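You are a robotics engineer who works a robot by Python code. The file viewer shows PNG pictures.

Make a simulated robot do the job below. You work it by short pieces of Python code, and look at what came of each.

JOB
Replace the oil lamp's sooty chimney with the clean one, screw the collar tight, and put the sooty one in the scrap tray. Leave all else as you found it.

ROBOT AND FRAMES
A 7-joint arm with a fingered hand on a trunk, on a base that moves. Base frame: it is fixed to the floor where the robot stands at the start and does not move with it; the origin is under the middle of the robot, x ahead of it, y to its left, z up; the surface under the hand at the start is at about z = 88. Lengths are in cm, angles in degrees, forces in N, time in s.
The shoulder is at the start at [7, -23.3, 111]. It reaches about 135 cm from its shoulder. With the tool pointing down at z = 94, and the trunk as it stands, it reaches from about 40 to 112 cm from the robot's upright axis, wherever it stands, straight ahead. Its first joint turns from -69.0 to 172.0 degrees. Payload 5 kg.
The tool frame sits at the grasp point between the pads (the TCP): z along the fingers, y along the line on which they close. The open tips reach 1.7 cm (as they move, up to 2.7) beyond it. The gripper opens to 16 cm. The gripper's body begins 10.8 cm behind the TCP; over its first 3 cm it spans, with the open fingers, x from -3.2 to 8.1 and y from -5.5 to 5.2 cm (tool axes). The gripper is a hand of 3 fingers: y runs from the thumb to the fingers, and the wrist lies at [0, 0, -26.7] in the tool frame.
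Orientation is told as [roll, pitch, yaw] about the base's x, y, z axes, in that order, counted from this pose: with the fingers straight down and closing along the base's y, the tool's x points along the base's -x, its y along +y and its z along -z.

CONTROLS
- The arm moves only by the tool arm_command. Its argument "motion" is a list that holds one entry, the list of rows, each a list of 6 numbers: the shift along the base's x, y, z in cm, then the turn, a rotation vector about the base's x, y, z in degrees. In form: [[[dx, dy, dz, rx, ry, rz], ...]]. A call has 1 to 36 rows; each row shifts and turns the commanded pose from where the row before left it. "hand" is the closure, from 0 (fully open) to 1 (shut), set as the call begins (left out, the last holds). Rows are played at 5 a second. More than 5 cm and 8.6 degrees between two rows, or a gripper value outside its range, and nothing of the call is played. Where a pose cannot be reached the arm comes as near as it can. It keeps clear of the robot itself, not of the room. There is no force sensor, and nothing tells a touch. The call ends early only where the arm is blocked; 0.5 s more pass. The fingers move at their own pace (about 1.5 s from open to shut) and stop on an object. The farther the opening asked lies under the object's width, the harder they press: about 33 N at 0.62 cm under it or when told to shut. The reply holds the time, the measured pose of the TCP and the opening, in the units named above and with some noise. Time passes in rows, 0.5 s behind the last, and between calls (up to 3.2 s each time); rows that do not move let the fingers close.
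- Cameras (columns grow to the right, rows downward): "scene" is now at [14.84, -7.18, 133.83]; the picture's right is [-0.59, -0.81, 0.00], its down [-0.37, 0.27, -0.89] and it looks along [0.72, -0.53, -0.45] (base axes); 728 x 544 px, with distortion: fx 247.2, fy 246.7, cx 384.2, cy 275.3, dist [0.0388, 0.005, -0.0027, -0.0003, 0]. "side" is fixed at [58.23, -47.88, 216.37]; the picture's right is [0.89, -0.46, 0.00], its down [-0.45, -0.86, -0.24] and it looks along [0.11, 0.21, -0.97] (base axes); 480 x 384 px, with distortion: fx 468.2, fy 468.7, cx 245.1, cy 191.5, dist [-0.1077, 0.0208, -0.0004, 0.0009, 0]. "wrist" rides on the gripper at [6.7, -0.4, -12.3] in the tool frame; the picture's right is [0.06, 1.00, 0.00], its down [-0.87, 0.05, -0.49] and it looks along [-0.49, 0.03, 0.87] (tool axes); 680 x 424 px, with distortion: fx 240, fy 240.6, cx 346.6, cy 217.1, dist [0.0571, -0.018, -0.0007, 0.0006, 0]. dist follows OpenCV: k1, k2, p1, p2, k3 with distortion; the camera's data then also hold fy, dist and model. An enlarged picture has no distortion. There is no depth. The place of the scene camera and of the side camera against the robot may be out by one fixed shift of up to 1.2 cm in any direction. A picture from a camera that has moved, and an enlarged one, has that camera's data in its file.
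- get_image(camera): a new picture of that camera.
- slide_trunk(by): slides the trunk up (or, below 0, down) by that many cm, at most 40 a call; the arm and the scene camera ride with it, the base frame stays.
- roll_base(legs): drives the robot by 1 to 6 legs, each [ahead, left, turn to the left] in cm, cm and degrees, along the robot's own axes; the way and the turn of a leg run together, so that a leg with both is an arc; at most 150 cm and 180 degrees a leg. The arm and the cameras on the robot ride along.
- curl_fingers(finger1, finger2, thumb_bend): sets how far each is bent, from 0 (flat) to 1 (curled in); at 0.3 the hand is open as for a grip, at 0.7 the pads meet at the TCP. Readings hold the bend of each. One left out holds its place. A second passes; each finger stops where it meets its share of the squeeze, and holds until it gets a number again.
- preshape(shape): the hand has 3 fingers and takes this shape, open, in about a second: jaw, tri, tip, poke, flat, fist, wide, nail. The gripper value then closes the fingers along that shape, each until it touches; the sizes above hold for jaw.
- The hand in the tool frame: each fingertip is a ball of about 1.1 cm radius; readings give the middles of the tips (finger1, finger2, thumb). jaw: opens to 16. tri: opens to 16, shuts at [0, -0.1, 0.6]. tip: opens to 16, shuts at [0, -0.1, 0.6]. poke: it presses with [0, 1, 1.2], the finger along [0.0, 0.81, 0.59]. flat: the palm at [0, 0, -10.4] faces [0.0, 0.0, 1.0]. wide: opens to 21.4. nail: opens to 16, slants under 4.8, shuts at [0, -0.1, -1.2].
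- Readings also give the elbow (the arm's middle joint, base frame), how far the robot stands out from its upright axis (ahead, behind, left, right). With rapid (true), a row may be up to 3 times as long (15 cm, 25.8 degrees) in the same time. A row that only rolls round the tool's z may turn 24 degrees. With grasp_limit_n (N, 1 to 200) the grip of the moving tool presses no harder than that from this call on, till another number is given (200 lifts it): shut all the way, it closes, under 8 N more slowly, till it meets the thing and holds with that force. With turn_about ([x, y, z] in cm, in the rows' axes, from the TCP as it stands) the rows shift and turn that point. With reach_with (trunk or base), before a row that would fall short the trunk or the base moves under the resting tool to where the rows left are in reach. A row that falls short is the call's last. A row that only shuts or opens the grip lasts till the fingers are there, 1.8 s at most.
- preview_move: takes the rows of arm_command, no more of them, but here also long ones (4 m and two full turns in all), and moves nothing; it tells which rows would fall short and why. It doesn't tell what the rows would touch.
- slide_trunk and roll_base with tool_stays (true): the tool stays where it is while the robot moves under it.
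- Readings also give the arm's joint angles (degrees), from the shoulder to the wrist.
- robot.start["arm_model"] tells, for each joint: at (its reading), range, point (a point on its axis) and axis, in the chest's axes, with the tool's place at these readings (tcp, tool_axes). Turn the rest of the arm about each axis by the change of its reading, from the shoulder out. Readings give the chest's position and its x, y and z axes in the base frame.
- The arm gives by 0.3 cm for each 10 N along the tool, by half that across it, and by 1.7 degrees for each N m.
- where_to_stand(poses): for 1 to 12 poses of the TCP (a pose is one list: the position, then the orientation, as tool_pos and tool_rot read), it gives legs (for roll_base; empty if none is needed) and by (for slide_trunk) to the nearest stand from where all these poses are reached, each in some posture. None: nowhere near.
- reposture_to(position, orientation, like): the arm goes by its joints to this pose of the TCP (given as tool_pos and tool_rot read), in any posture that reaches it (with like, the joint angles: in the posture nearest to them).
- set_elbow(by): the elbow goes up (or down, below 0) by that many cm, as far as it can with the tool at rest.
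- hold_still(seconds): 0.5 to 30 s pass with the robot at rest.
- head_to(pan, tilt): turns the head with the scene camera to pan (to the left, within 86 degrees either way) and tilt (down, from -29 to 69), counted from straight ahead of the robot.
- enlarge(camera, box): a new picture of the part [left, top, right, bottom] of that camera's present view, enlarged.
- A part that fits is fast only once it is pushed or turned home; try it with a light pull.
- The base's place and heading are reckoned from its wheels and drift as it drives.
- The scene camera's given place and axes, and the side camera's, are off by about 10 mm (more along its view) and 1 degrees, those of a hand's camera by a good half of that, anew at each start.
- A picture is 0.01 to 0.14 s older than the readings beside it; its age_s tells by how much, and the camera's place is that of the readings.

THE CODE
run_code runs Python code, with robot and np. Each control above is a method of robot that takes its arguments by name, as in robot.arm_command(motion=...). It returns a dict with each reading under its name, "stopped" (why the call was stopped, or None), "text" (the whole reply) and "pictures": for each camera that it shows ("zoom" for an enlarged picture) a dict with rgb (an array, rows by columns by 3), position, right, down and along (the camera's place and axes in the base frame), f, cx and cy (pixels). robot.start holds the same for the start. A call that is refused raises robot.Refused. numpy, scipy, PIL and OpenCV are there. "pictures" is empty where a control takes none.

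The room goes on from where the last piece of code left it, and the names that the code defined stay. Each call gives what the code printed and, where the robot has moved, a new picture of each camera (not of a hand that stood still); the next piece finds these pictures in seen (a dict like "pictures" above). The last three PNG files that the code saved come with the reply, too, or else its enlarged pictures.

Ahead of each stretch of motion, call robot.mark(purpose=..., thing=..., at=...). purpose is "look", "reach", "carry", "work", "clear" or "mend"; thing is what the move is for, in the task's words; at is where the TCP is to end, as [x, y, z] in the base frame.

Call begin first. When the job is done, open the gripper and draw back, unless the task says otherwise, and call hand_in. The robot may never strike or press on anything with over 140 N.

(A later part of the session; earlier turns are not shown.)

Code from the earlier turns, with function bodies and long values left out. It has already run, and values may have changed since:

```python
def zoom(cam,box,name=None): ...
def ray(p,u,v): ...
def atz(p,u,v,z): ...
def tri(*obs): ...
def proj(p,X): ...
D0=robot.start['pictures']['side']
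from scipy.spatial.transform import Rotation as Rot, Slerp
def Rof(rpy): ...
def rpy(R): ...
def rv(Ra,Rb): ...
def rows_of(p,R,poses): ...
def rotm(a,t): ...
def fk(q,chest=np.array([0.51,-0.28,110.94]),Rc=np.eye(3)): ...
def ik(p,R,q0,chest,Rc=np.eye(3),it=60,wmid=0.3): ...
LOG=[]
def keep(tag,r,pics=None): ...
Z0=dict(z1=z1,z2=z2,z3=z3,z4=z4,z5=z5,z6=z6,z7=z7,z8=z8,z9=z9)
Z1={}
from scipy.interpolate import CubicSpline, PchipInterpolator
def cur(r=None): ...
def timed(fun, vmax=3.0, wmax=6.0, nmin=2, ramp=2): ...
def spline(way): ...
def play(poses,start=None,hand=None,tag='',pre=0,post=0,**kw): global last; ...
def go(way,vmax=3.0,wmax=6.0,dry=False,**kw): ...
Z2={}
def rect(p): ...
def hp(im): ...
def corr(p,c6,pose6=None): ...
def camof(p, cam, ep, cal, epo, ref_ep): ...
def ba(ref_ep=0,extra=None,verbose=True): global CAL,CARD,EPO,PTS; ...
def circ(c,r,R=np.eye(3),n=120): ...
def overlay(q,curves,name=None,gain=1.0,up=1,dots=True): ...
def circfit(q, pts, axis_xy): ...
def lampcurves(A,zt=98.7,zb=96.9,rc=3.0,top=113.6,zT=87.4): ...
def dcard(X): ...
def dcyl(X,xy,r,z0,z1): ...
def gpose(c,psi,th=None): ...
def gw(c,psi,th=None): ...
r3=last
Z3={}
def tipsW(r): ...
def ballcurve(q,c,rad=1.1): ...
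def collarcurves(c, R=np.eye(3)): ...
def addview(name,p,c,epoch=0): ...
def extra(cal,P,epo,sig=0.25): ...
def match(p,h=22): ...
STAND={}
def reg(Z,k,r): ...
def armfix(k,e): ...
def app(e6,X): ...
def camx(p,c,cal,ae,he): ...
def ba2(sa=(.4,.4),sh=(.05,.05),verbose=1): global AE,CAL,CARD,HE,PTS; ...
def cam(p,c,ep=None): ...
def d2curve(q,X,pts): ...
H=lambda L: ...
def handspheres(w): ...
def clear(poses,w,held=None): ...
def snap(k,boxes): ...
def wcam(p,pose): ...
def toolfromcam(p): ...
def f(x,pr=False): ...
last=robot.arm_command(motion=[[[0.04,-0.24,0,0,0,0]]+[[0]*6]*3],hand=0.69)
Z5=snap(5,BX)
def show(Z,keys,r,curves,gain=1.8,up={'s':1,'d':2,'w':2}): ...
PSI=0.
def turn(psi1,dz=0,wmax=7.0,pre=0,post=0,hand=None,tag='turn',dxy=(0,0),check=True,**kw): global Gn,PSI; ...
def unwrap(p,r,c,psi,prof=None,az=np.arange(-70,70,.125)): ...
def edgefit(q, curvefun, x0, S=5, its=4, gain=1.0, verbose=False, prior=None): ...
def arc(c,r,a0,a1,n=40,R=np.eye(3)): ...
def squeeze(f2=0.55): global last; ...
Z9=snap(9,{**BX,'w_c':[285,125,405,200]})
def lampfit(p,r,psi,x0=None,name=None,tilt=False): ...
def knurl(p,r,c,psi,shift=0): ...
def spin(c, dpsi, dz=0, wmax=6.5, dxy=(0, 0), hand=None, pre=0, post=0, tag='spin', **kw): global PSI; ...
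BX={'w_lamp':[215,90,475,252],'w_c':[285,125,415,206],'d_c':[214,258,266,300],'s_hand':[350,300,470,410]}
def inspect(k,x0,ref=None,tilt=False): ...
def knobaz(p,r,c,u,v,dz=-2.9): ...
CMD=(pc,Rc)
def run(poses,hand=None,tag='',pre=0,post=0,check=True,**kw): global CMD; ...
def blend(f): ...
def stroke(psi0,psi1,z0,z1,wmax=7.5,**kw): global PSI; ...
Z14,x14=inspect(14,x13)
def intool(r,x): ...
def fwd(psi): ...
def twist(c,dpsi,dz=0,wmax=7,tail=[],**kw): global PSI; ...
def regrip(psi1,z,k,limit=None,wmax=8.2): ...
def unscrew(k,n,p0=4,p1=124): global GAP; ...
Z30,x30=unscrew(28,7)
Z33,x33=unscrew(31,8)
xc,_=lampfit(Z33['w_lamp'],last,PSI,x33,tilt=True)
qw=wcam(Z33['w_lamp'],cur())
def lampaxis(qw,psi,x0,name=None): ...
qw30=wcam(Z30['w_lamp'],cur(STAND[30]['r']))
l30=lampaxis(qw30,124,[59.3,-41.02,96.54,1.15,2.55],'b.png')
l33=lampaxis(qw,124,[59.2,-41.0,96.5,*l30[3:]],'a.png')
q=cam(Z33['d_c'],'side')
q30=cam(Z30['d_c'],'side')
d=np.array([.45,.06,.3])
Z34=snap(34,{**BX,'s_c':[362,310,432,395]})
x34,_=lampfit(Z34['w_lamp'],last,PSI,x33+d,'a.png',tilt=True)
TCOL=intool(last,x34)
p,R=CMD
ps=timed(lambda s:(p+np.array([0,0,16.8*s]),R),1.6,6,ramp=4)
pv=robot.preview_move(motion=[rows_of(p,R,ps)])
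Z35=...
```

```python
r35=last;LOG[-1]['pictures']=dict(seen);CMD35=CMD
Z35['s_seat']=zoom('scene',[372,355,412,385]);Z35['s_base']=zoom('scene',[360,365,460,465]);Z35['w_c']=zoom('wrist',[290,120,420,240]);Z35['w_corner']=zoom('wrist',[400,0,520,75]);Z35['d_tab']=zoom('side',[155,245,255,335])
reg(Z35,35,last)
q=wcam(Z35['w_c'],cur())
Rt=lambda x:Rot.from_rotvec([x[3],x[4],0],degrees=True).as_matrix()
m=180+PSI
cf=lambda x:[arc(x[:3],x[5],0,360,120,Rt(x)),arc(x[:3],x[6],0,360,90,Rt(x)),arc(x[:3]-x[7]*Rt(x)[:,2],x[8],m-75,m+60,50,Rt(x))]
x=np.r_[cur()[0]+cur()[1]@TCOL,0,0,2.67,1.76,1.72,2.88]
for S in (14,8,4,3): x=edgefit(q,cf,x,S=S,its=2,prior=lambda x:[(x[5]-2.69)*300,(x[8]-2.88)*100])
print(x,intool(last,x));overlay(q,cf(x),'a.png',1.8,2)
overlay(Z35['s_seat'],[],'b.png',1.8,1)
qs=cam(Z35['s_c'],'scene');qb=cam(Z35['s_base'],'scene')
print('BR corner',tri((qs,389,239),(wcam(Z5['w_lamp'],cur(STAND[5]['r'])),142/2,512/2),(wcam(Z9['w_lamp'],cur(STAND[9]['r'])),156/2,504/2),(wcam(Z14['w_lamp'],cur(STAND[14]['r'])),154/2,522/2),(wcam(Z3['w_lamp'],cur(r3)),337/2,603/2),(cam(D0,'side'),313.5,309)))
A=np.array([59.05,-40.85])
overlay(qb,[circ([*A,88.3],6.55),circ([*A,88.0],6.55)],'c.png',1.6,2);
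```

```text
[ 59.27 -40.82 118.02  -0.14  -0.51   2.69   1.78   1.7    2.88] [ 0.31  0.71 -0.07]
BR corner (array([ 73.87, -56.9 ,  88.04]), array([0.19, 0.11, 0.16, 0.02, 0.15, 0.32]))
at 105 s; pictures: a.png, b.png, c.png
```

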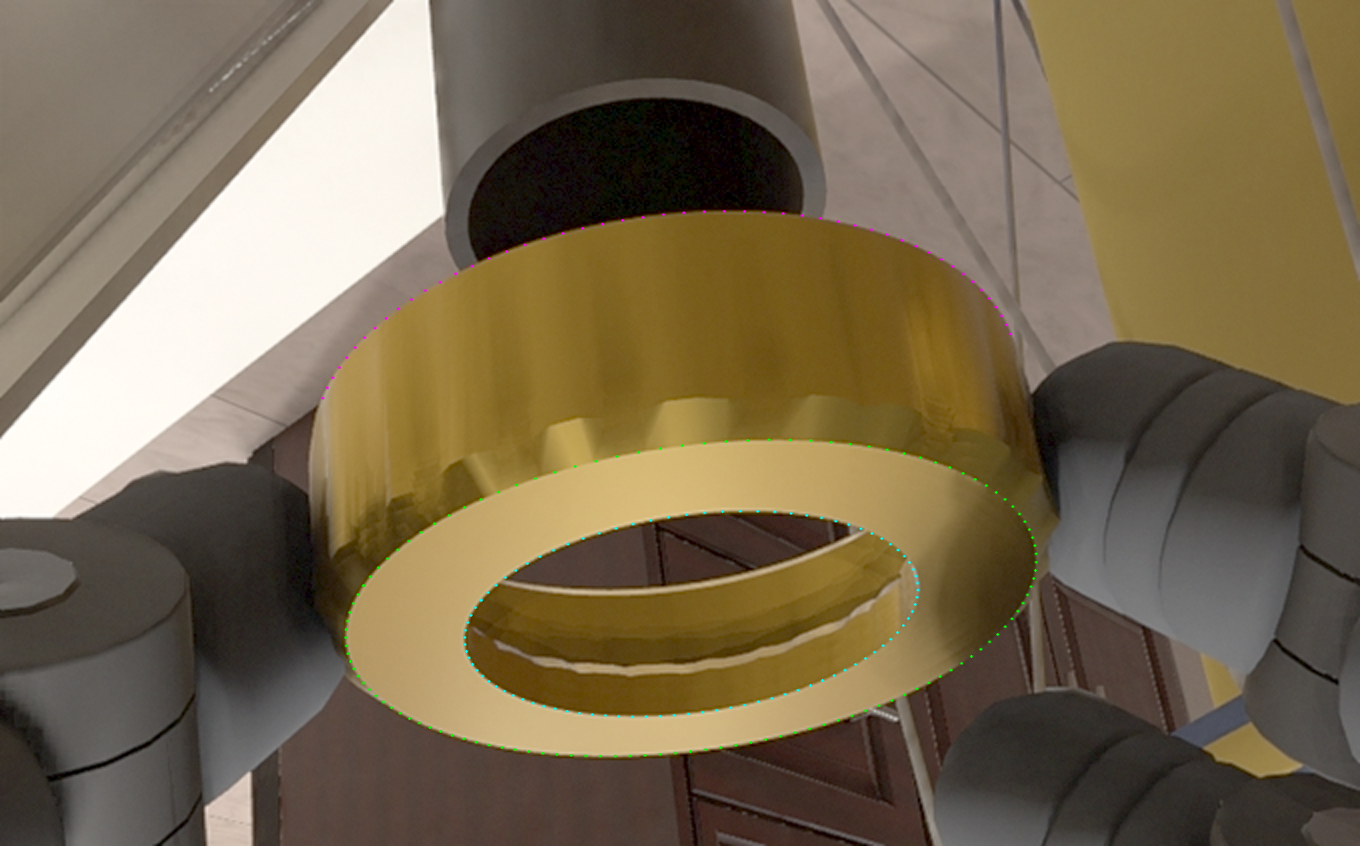

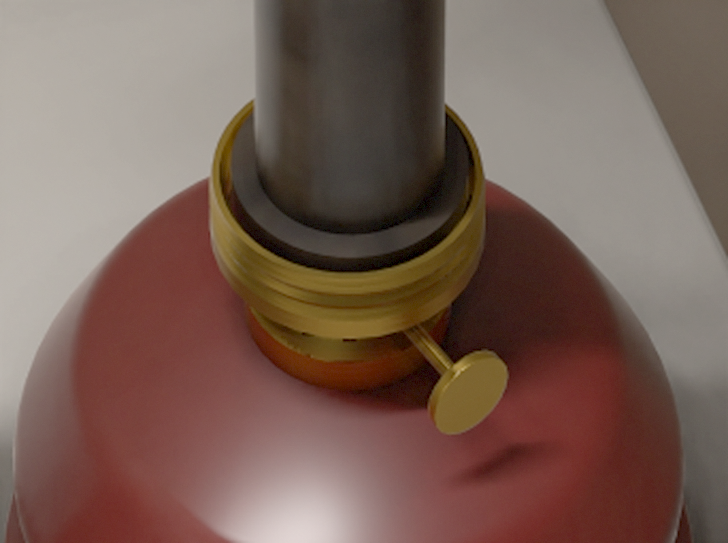

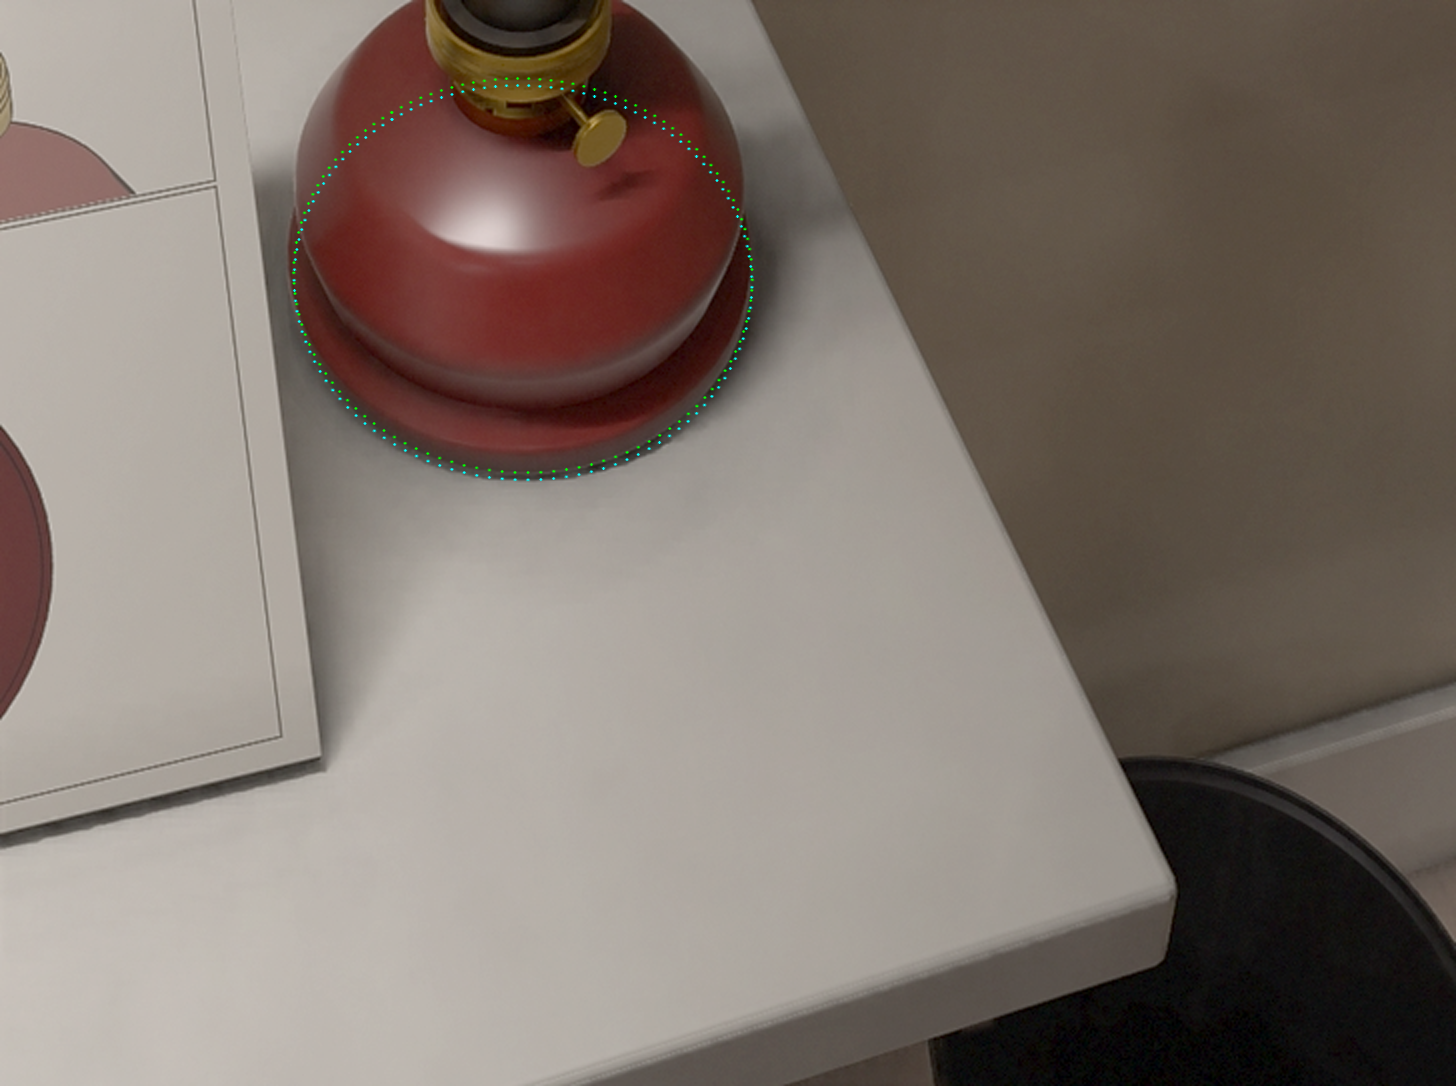

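```python
TCOL=intool(last,x);UPT=cur()[1].T@Rt(x)[:,2];print(TCOL,UPT,CMD[1][2])
ZT=88.15
FR=atz(qb,1172/2,886/2,ZT-.05)[:2];print('FR',FR)
eu=np.array([73.87,-56.9])-FR;eu/=np.linalg.norm(eu);ev=np.array([-eu[1],eu[0]]);print(eu,np.degrees(np.arctan2(ev[1],ev[0])))
def cpose(top,psi,t=None):
    R=gpose([0,0,0],psi)[1];return np.array(top,float)-R@(TCOL if t is None else t),R
ch=np.array(last['chest position'])
for u,v in ((6,6),(6.5,6.5),(7,7),(7,5.5),(6,8)):
    for psi in (50,70,90,110):
        c=FR+u*eu+v*ev;P=cpose([*c,ZT+2.15],psi);cl=clear([P],7.5);q,e1,e2,_=ik(*P,last['joint angles'],ch)
        print(u,v,psi,c,{k:cl[k][0] for k in('card','body','knob','chim','table')},np.round(q),round(e1,1))
```

```text
[ 0.31  0.71 -0.07] [-0.6   0.14 -0.79] [-0.59  0.14 -0.8 ]
FR [ 36.75 -42.81]
[ 0.93 -0.35] 69.22203093516913
6 6 50 [ 44.48 -39.33] {'card': 8.6, 'body': 3.1, 'knob': 8.4, 'chim': 11.5, 'table': -0.0} [  75.  102. -102.  139.  -34.   -4.  -11.] 0.0
6 6 70 [ 44.48 -39.33] {'card': 10.0, 'body': 1.1, 'knob': 5.9, 'chim': 9.1, 'table': -0.0} [ 75.  98. -98. 133. -43.  10. -25.] 0.0
6 6 90 [ 44.48 -39.33] {'card': 9.5, 'body': -0.5, 'knob': 3.7, 'chim': 7.1, 'table': -0.0} [ 76.  92. -95. 128. -53.  20. -41.] 0.0
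6 6 110 [ 44.48 -39.33] {'card': 7.6, 'body': -1.6, 'knob': 2.1, 'chim': 4.9, 'table': -0.0} [ 82.  85. -99. 123. -65.  26. -58.] 0.0
6.5 6.5 50 [ 45.13 -39.04] {'card': 8.0, 'body': 2.4, 'knob': 7.8, 'chim': 10.9, 'table': -0.0} [  74.  101. -101.  139.  -34.   -5.  -10.] 0.0
6.5 6.5 70 [ 45.13 -39.04] {'card': 9.4, 'body': 0.4, 'knob': 5.3, 'chim': 8.6, 'table': -0.0} [ 75.  97. -98. 133. -43.   9. -25.] 0.0
6.5 6.5 90 [ 45.13 -39.04] {'card': 9.1, 'body': -1.2, 'knob': 3.2, 'chim': 6.5, 'table': -0.0} [ 76.  91. -95. 127. -53.  20. -41.] 0.0
6.5 6.5 110 [ 45.13 -39.04] {'card': 7.2, 'body': -2.0, 'knob': 1.5, 'chim': 4.2, 'table': -0.0} [ 83.  84. -99. 122. -65.  26. -58.] 0.0
7 7 50 [ 45.77 -38.75] {'card': 7.3, 'body': 1.8, 'knob': 7.2, 'chim': 10.3, 'table': -0.0} [  74.  100. -101.  139.  -34.   -5.   -9.] 0.0
7 7 70 [ 45.77 -38.75] {'card': 8.7, 'body': -0.3, 'knob': 4.8, 'chim': 8.1, 'table': -0.0} [ 75.  97. -97. 133. -43.   9. -24.] 0.0
7 7 90 [ 45.77 -38.75] {'card': 8.7, 'body': -1.9, 'knob': 2.7, 'chim': 6.0, 'table': -0.0} [ 76.  91. -95. 127. -53.  20. -41.] 0.0
7 7 110 [ 45.77 -38.75] {'card': 6.9, 'body': -2.0, 'knob': 0.9, 'chim': 3.5, 'table': -0.0} [ 83.  83. -99. 122. -65.  26. -58.] 0.0
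7 5.5 50 [ 45.24 -40.16] {'card': 8.6, 'body': 2.6, 'knob': 8.2, 'chim': 11.2, 'table': -0.0} [  75.  102. -102.  138.  -34.   -3.  -11.] 0.0
7 5.5 70 [ 45.24 -40.16] {'card': 10.0, 'body': 0.6, 'knob': 5.9, 'chim': 8.9, 'table': -0.0} [ 75.  98. -98. 132. -43.  11. -26.] 0.0
7 5.5 90 [ 45.24 -40.16] {'card': 10.2, 'body': -0.9, 'knob': 3.6, 'chim': 6.8, 'table': -0.0} [ 76.  92. -95. 126. -54.  21. -42.] 0.0
7 5.5 110 [ 45.24 -40.16] {'card': 8.3, 'body': -2.0, 'knob': 1.7, 'chim': 4.7, 'table': -0.0} [ 83.  84. -99. 121. -66.  27. -59.] 0.0
6 8 50 [ 45.19 -37.46] {'card': 7.0, 'body': 2.0, 'knob': 7.0, 'chim': 10.3, 'table': -0.0} [  74.  100. -101.  140.  -34.   -7.   -9.] 0.0
6 8 70 [ 45.19 -37.46] {'card': 8.4, 'body': 0.1, 'knob': 4.6, 'chim': 8.1, 'table': -0.0} [ 74.  96. -97. 134. -42.   8. -23.] 0.0
6 8 90 [ 45.19 -37.46] {'card': 7.5, 'body': -1.5, 'knob': 2.7, 'chim': 6.1, 'table': -0.0} [ 76.  90. -95. 128. -53.  18. -39.] 0.0
6 8 110 [ 45.19 -37.46] {'card': 5.7, 'body': -1.9, 'knob': 1.2, 'chim': 3.4, 'table': -0.0} [ 82.  83. -99. 123. -64.  25. -56.] 0.0
at 105 s; pictures: none, as the robot has not moved
```

```python
BIAS=np.array([0.07,0.07,-0.31])
def cpath(way,vmax=3.0,wmax=7,ramp=2,t=None):
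    # way: rows of (x,y,z of the collar's top, psi), in the readings' frame
    W=np.array(way,float);d=np.r_[0,np.cumsum(np.linalg.norm(np.diff(W[:,:3],axis=0),axis=1)+.2*abs(np.diff(W[:,3]))+1e-6)];f=PchipInterpolator(d/d[-1],W)
    return timed(blend(lambda s:cpose(f(s)[:3]-BIAS,float(f(s)[3]),t)),vmax,wmax,ramp=ramp)
def heldcollar(t=None):
    t=TCOL if t is None else t;u=gpose([0,0,0],0)[1][2];a=np.cross(u,[0,1,0]);a/=np.linalg.norm(a);b=np.cross(u,a)
    return np.array([[*(t-.85*u+2.1*(np.cos(k)*a+np.sin(k)*b)),.95] for k in np.arange(0,6.28,.5)])
PARK=FR+6*eu+6*ev
c0=CMD[0]+BIAS+CMD[1]@TCOL
ps=cpath([[*c0,124],[53,-41.3,118.2,104],[47,-41,112,76],[44.7,-39.7,101,55],[*PARK,ZT+2.15+.7,52]],3.2,7)
print(len(ps),clear(ps,5.6,heldcollar()))
pv=robot.preview_move(motion=[rows_of(*CMD,ps)]);print(pv['text'])
```

```text
16 {'card': (4.3, 0), 'wall': (2.3, 0), 'chim': (2.3, 4), 'collar': (6.9, 11), 'body': (3.5, 15), 'knob': (6.1, 12), 'clean': (60.1, 0), 'table': (1.1, 15)}
every row is in reach
fingertips at the last pose, as now bent (base frame): [[41.7, -36.9, 90.1], [43.6, -35.7, 92.0], [47.4, -41.7, 90.2]]
at 105 s; pictures: scene, wrist, side
```

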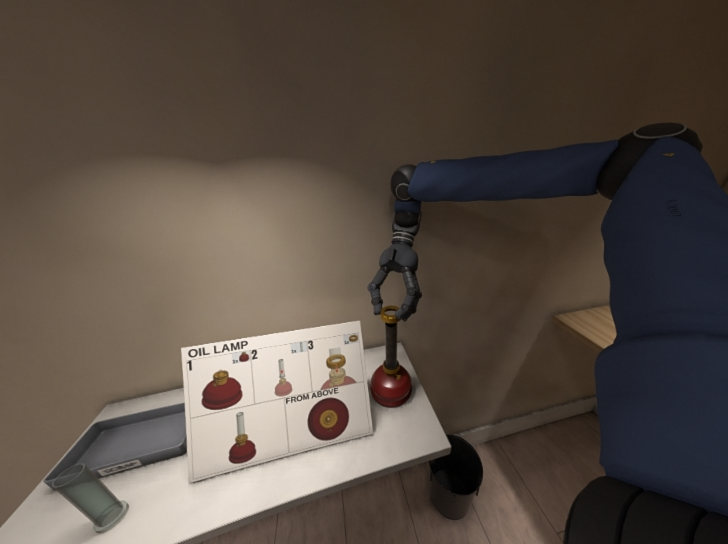

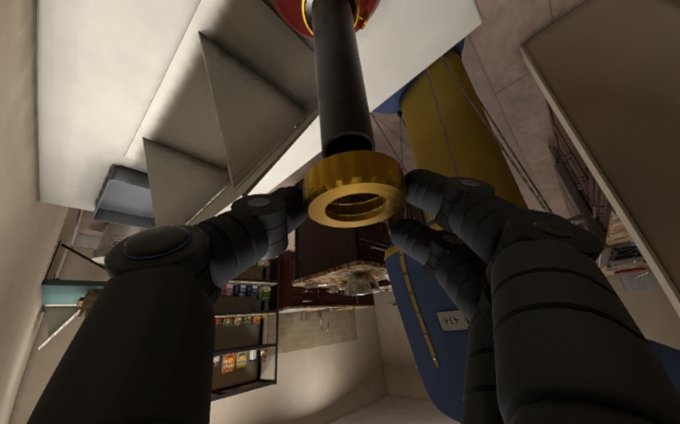

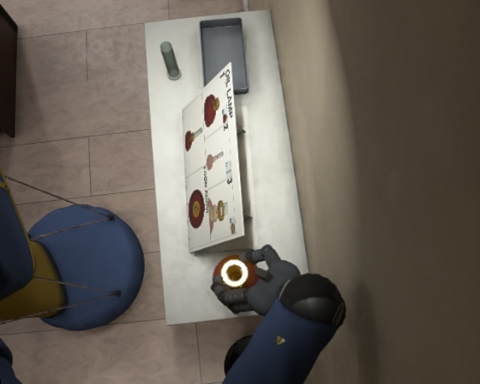

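```python
robot.mark(purpose='carry',thing='collar',at=list(map(float,cpose([*PARK,ZT+2.1],52)[0])))
run(ps,tag='park1',check=False);PSI=52;print(last['fingertips'],tipsW(last))
Z36=snap(36,{'w_lamp':[215,90,475,252],'s_c':[370,385,460,460],'d_c':[160,265,230,321],'w_c':[290,120,420,240]})
def collarfit(p,r,x0,psi,name=None):
    q=wcam(p,cur(r));m=180+psi
    cf=lambda x:[arc(x[:3],2.69,0,360,120,Rt(x)),arc(x[:3],1.78,0,360,90,Rt(x)),arc(x[:3]-1.7*Rt(x)[:,2],2.88,m-75,m+60,50,Rt(x))]
    x=np.r_[x0[:3],0,0]
    for S in (24,14,8,4,3): x=edgefit(q,cf,x,S=S,its=2)
    if name: overlay(q,cf(x),name,1.8,2)
    print('collar',x,'in tool',intool(r,x));return x
x36=collarfit(Z36['w_c'],last,cur()[0]+cur()[1]@TCOL,PSI)
show(Z36,['w_lamp','s_c','d_c'],last,collarcurves(x36[:3])+[circ([*x36[:2],ZT],2.88)],up={'s':2,'d':2,'w':2})
```

```text
park1 t 109.0 pos [45.17, -39.65, 90.95] rot [9.8, -36.1, 35.7] w 5.98 bend [0.54, 0.55, 0.63] q [118.4, 108.5, -132.0, 139.2, -51.9, -3.0, -11.8] stopped None
   read-cmd [ 0.06  0.1  -0.39] [ 0.23 -0.08 -0.07] 
[[1.48, 4.2, 0.93], [-1.42, 4.09, 0.53], [-0.01, -3.11, 0.65]] [[ 41.79 -36.79  89.92]
 [ 43.61 -35.69  91.93]
 [ 47.46 -41.64  90.01]]
collar [ 44.48 -39.28  90.9   -0.54   0.46] in tool [ 0.31  0.72 -0.04]
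at 109 s; pictures: scene, wrist, side, a.png, b.png, c.png
```

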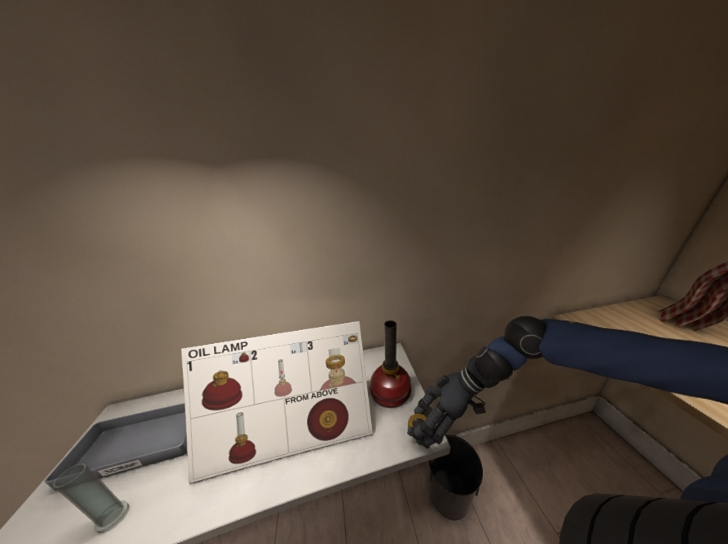

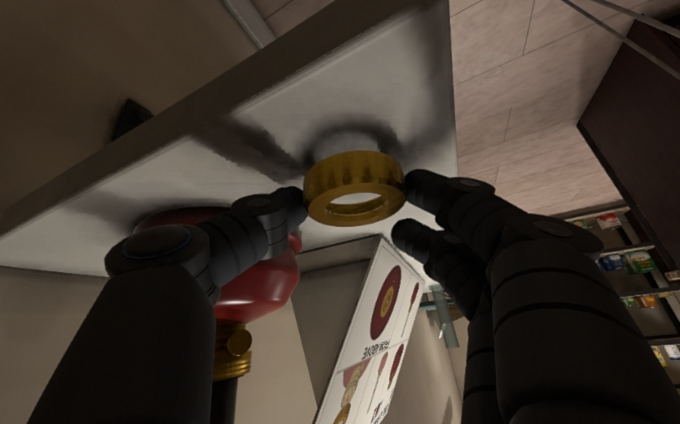

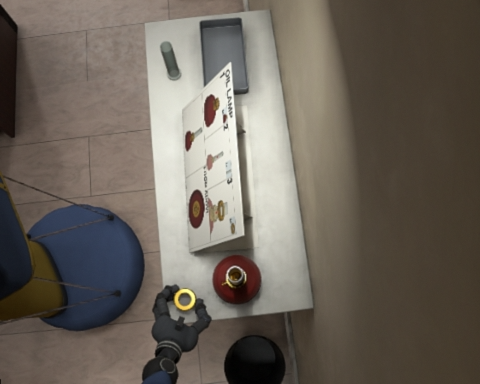

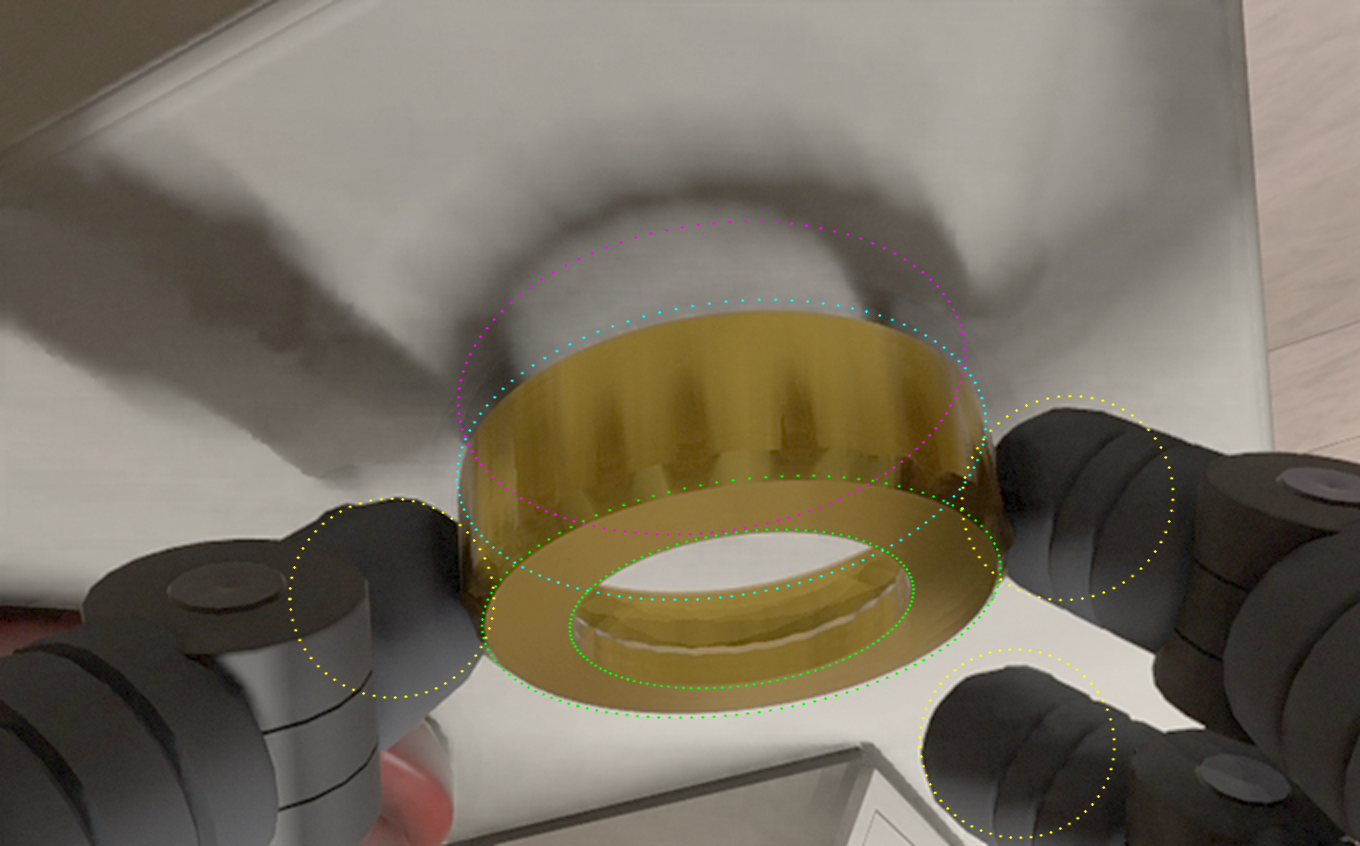

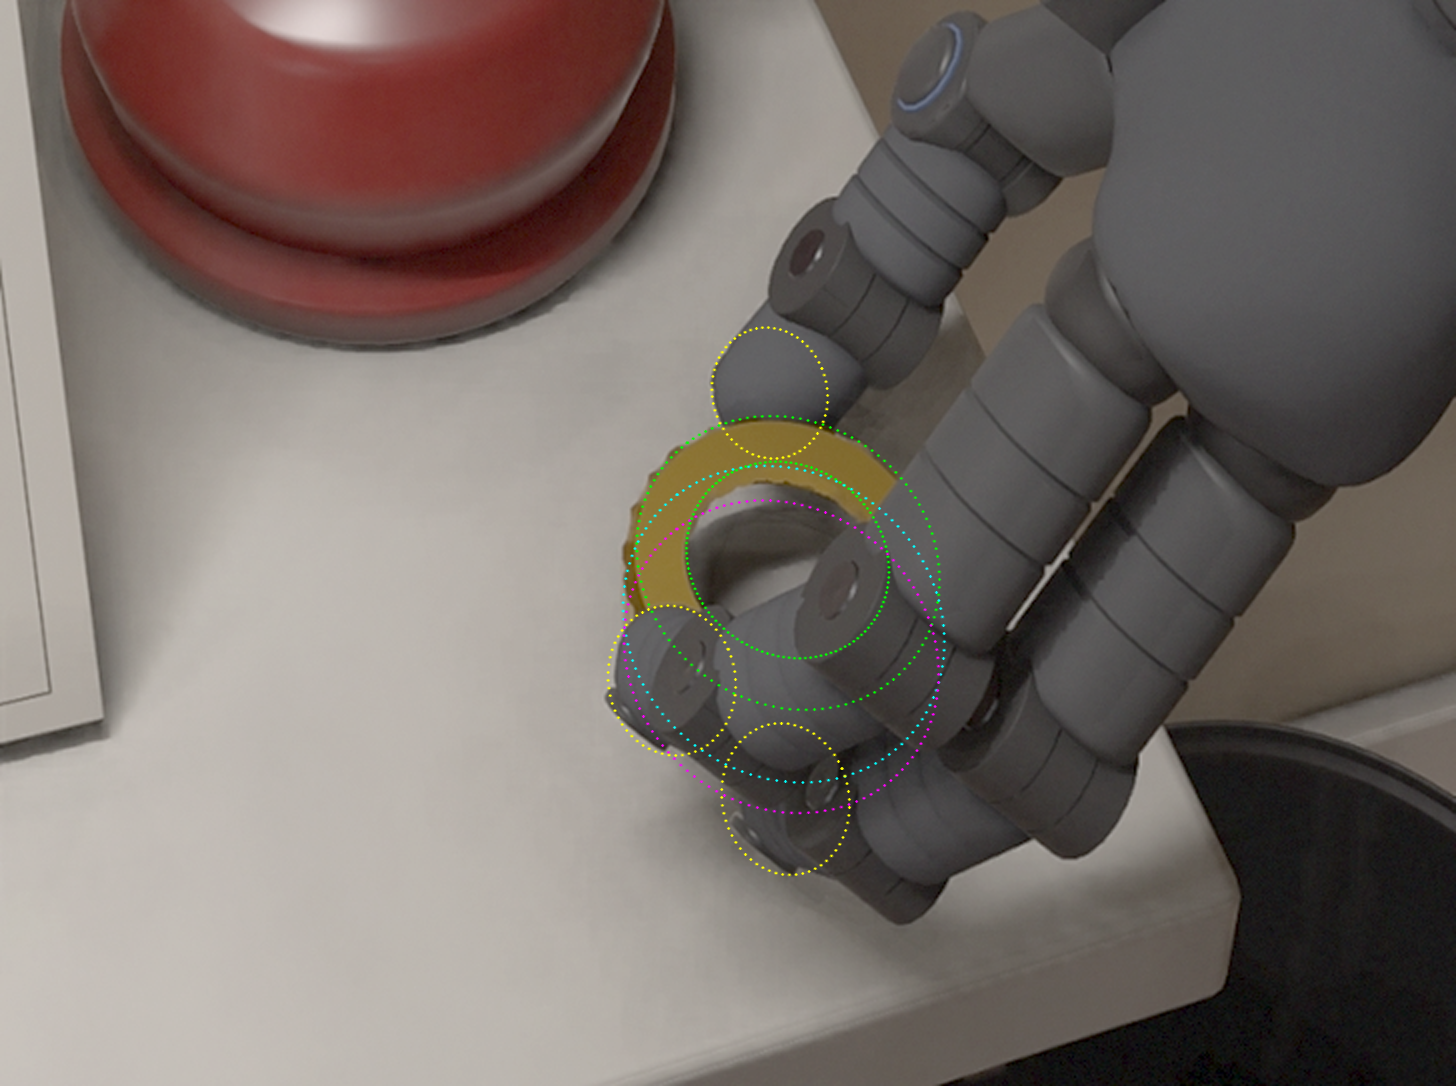

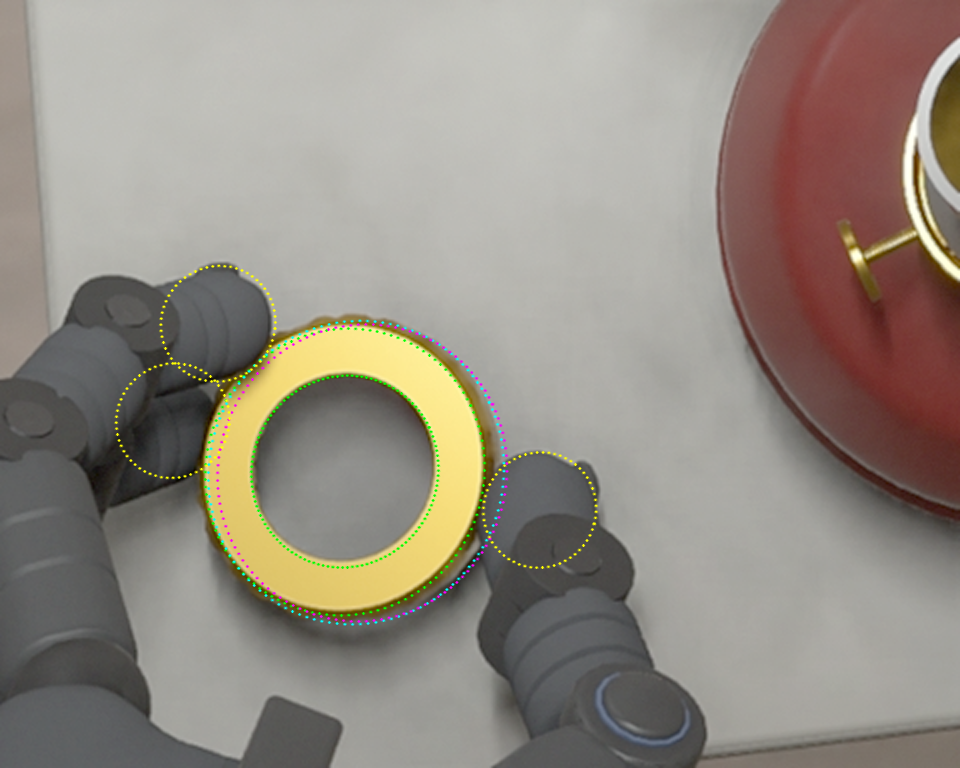

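```python
qd=cam(Z36['d_c'],'side');qw=wcam(Z36['w_lamp'],cur())
e1,e2=atz(qd,700/2,756/2,88.1),atz(qd,958/2,722/2,88.1);f1,f2=atz(qd,26/2,10/2,88.1),atz(qd,48/2,310/2,88.1)
def onplane(q,u,v,a,b):
    o,d=ray(q,u,v);n=np.cross(b-a,[0,0,1]);return o+d*((a-o)@n)/(d@n)
print([onplane(qw,u/2,v/2,e1,e2)[2] for u,v in((60,128),(230,28))],[onplane(qw,u/2,v/2,f1,f2)[2] for u,v in((1246,50),(1270,400))])
```

```text
[np.float64(87.96766553684576), np.float64(87.9430258592243)] [np.float64(87.97402475971094), np.float64(87.93620581781053)]
at 109 s; pictures: none, as the robot has not moved
```

```python
qd=cam(Z2['d_clean'],'side');qc=cam(Z1['s_clean'],'scene')
t0=tri((qd,259,50),(qc,101,172));print(t0);zr=t0[0][2]
TR=np.array([atz(qd,u,v,zr) for u,v in [(258,49),(413,37),(438,302)]]);TR=np.r_[TR,[TR[0]+TR[2]-TR[1]]];TRC=TR.mean(0);print(TR,TRC,np.linalg.norm(TR[1]-TR[0]),np.linalg.norm(TR[2]-TR[1]),np.degrees(np.arctan2(*(TR[1]-TR[2])[1::-1])))
print('floor of tray',tri((qd,268,80),(cam(Z0['z4'],'scene'),100,160)))
BIAS=np.array([0.07,0.08,-0.35])
MC=np.array([0,0,.55])
def hpath(way,vmax=3.2,wmax=7.5,ramp=2,start=None):
    # way: (TCP, rpy) in the readings' frame
    p,R=start or CMD
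    return timed(spline([(p,rpy(R))]+[(np.array(a,float)-BIAS,b) for a,b in way]),vmax,wmax,ramp=ramp)
def hw(c,th,psi):
    R=Rof([0,-th,psi]);return (np.array(c,float)-R@MC,[0,-th,psi])
down=[(CMD[0]+[0,0,-.72*s],CMD[1]) for s in (.4,.8,1)]
gs=np.r_[A,106.5]
wS=[(cur()[0]+[-.2,-.4,3.5],[8,-38,38]),hw([47,-44,102],55,55),hw([53.5,-48.5,106.5],78,66),hw([57.4,-45,106.5],84,69),hw(gs,85,69)]
psS=hpath(wS,start=down[-1]);print(len(psS),clear(psS,7.5))
heldS=np.array([[*(MC+Rof([0,-85,0])[2]*h),1.7 if h>-7.5 else 2.3] for h in np.arange(-7.9,7.6,1.1)])
psi_t=68.5
wT=[hw(gs+[0,0,5],85,69),hw(gs+[0.3,1,12],72,69),hw([63,-30,124],35,69),hw([74,-4,124],5,69),hw([83.5,16,117],-5,psi_t),hw([*TRC[:2],104],-5,psi_t),hw([*TRC[:2],92.5],-5,psi_t)]
psT=hpath(wT,4,8,start=psS[-1]);print(len(psT),clear(psT[4:],3.4,heldS))
print(robot.preview_move(motion=[rows_of(*CMD,down[-1:]+psS[1::2]+psS[-1:]+psT[1::2]+psT[-1:])])['text'])
```

```text
(array([83.91, 32.48, 92.25]), array([0.03, 0.03]))
[[83.88 32.65 92.25]
 [95.78 27.77 92.25]
 [86.66  5.67 92.25]
 [74.76 10.55 92.25]] [85.27 19.16 92.25] 12.860161711232413 23.90005246216865 67.56600044996695
floor of tray (array([83.23, 27.93, 92.94]), array([1.14, 1.14]))
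13 {'card': (7.2, 12), 'wall': (12.2, 11), 'chim': (2.0, 12), 'collar': (4.9, 12), 'body': (3.1, 0), 'knob': (6.0, 2), 'clean': (60.5, 12), 'table': (1.3, 0)}
30 {'card': (2.4, 17), 'wall': (10.2, 21), 'chim': (-3.2, 0), 'collar': (10.5, 0), 'body': (14.8, 0), 'knob': (12.8, 0), 'clean': (7.1, 25), 'table': (2.4, 25)}
every row is in reach
fingertips at the last pose, as now bent (base frame): [[80.7, 19.2, 92.4], [81.9, 22.0, 92.4], [88.1, 18.0, 92.5]]
at 109 s; pictures: scene, wrist, side
```

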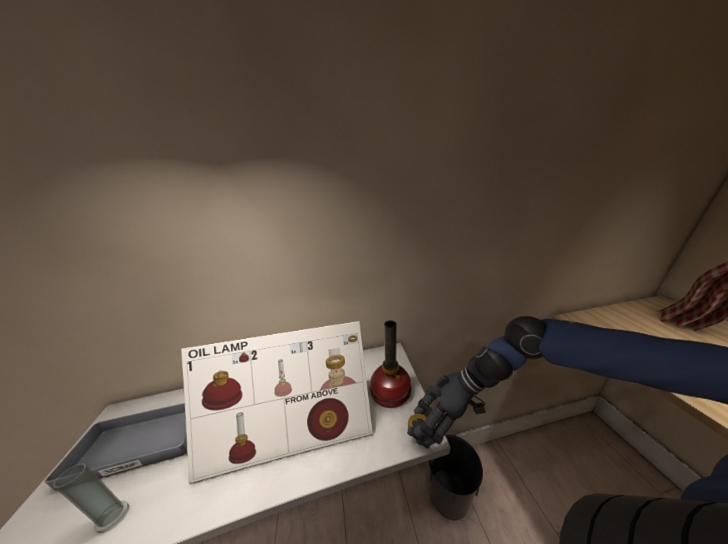

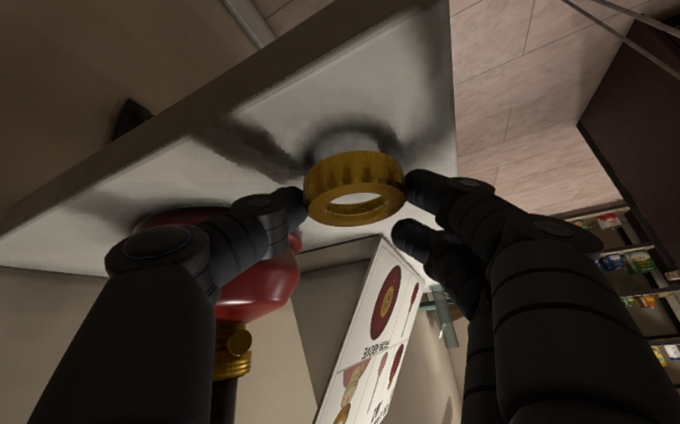

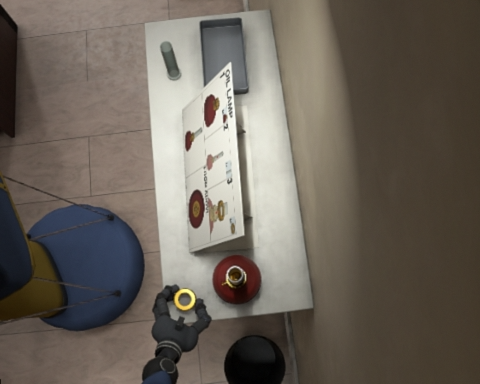

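```python
robot.mark(purpose='carry',thing='collar',at=list(map(float,down[-1][0]+BIAS)))
run(down,tag='park2',check=False);print(tipsW(last))
Z37=snap(37,{'w_lamp':[215,90,475,252]});CMD_PARK=CMD;r37=last
overlay(Z37['w_lamp'],[],'c.png',1.8,2)
robot.mark(purpose='reach',thing='sooty chimney',at=list(map(float,hw(gs,85,69)[0])))
run(psS,hand=0.53,pre=3,tag='to sooty');print(last['fingertips'],tipsW(last))
Z38=snap(38,{'w_lamp':[200,0,500,300],'d_c':[165,255,265,335],'s_c':[345,300,475,460]})
show(Z38,['d_c','s_c'],last,[circ([*A,113.97],1.7),circ([*PARK,ZT+1.7],2.69)],up={'s':2,'d':2,'w':2})
```

```text
park2 t 109.9 pos [44.99, -39.67, 90.47] rot [9.1, -36.4, 36.1] w 5.98 bend [0.54, 0.55, 0.63] q [111.6, 107.1, -128.1, 139.3, -48.1, -3.5, -12.5] stopped None
   read-cmd [-0.12  0.08 -0.15] [-0.05 -0.65 -0.08] 
[[ 41.62 -36.81  89.39]
 [ 43.43 -35.71  91.41]
 [ 47.29 -41.67  89.56]]
to sooty t 115.4 pos [58.87, -41.38, 106.9] rot [-2.5, -85.0, 71.0] w 7.51 bend [0.51, 0.51, 0.51] q [115.8, 99.7, -137.2, 115.9, -6.1, 48.6, -27.2] stopped None
   read-cmd [0.09 0.06 0.  ] [-0.07 -0.2  -0.49] 
[[1.5, 4.78, 0.67], [-1.46, 4.88, 0.6], [-0.03, -4.94, 0.53]] [[ 54.62 -39.13 105.33]
 [ 54.59 -38.92 108.28]
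 [ 63.66 -42.7  106.9 ]]
at 115 s; pictures: scene, wrist, side, c.png, a.png, b.png
```

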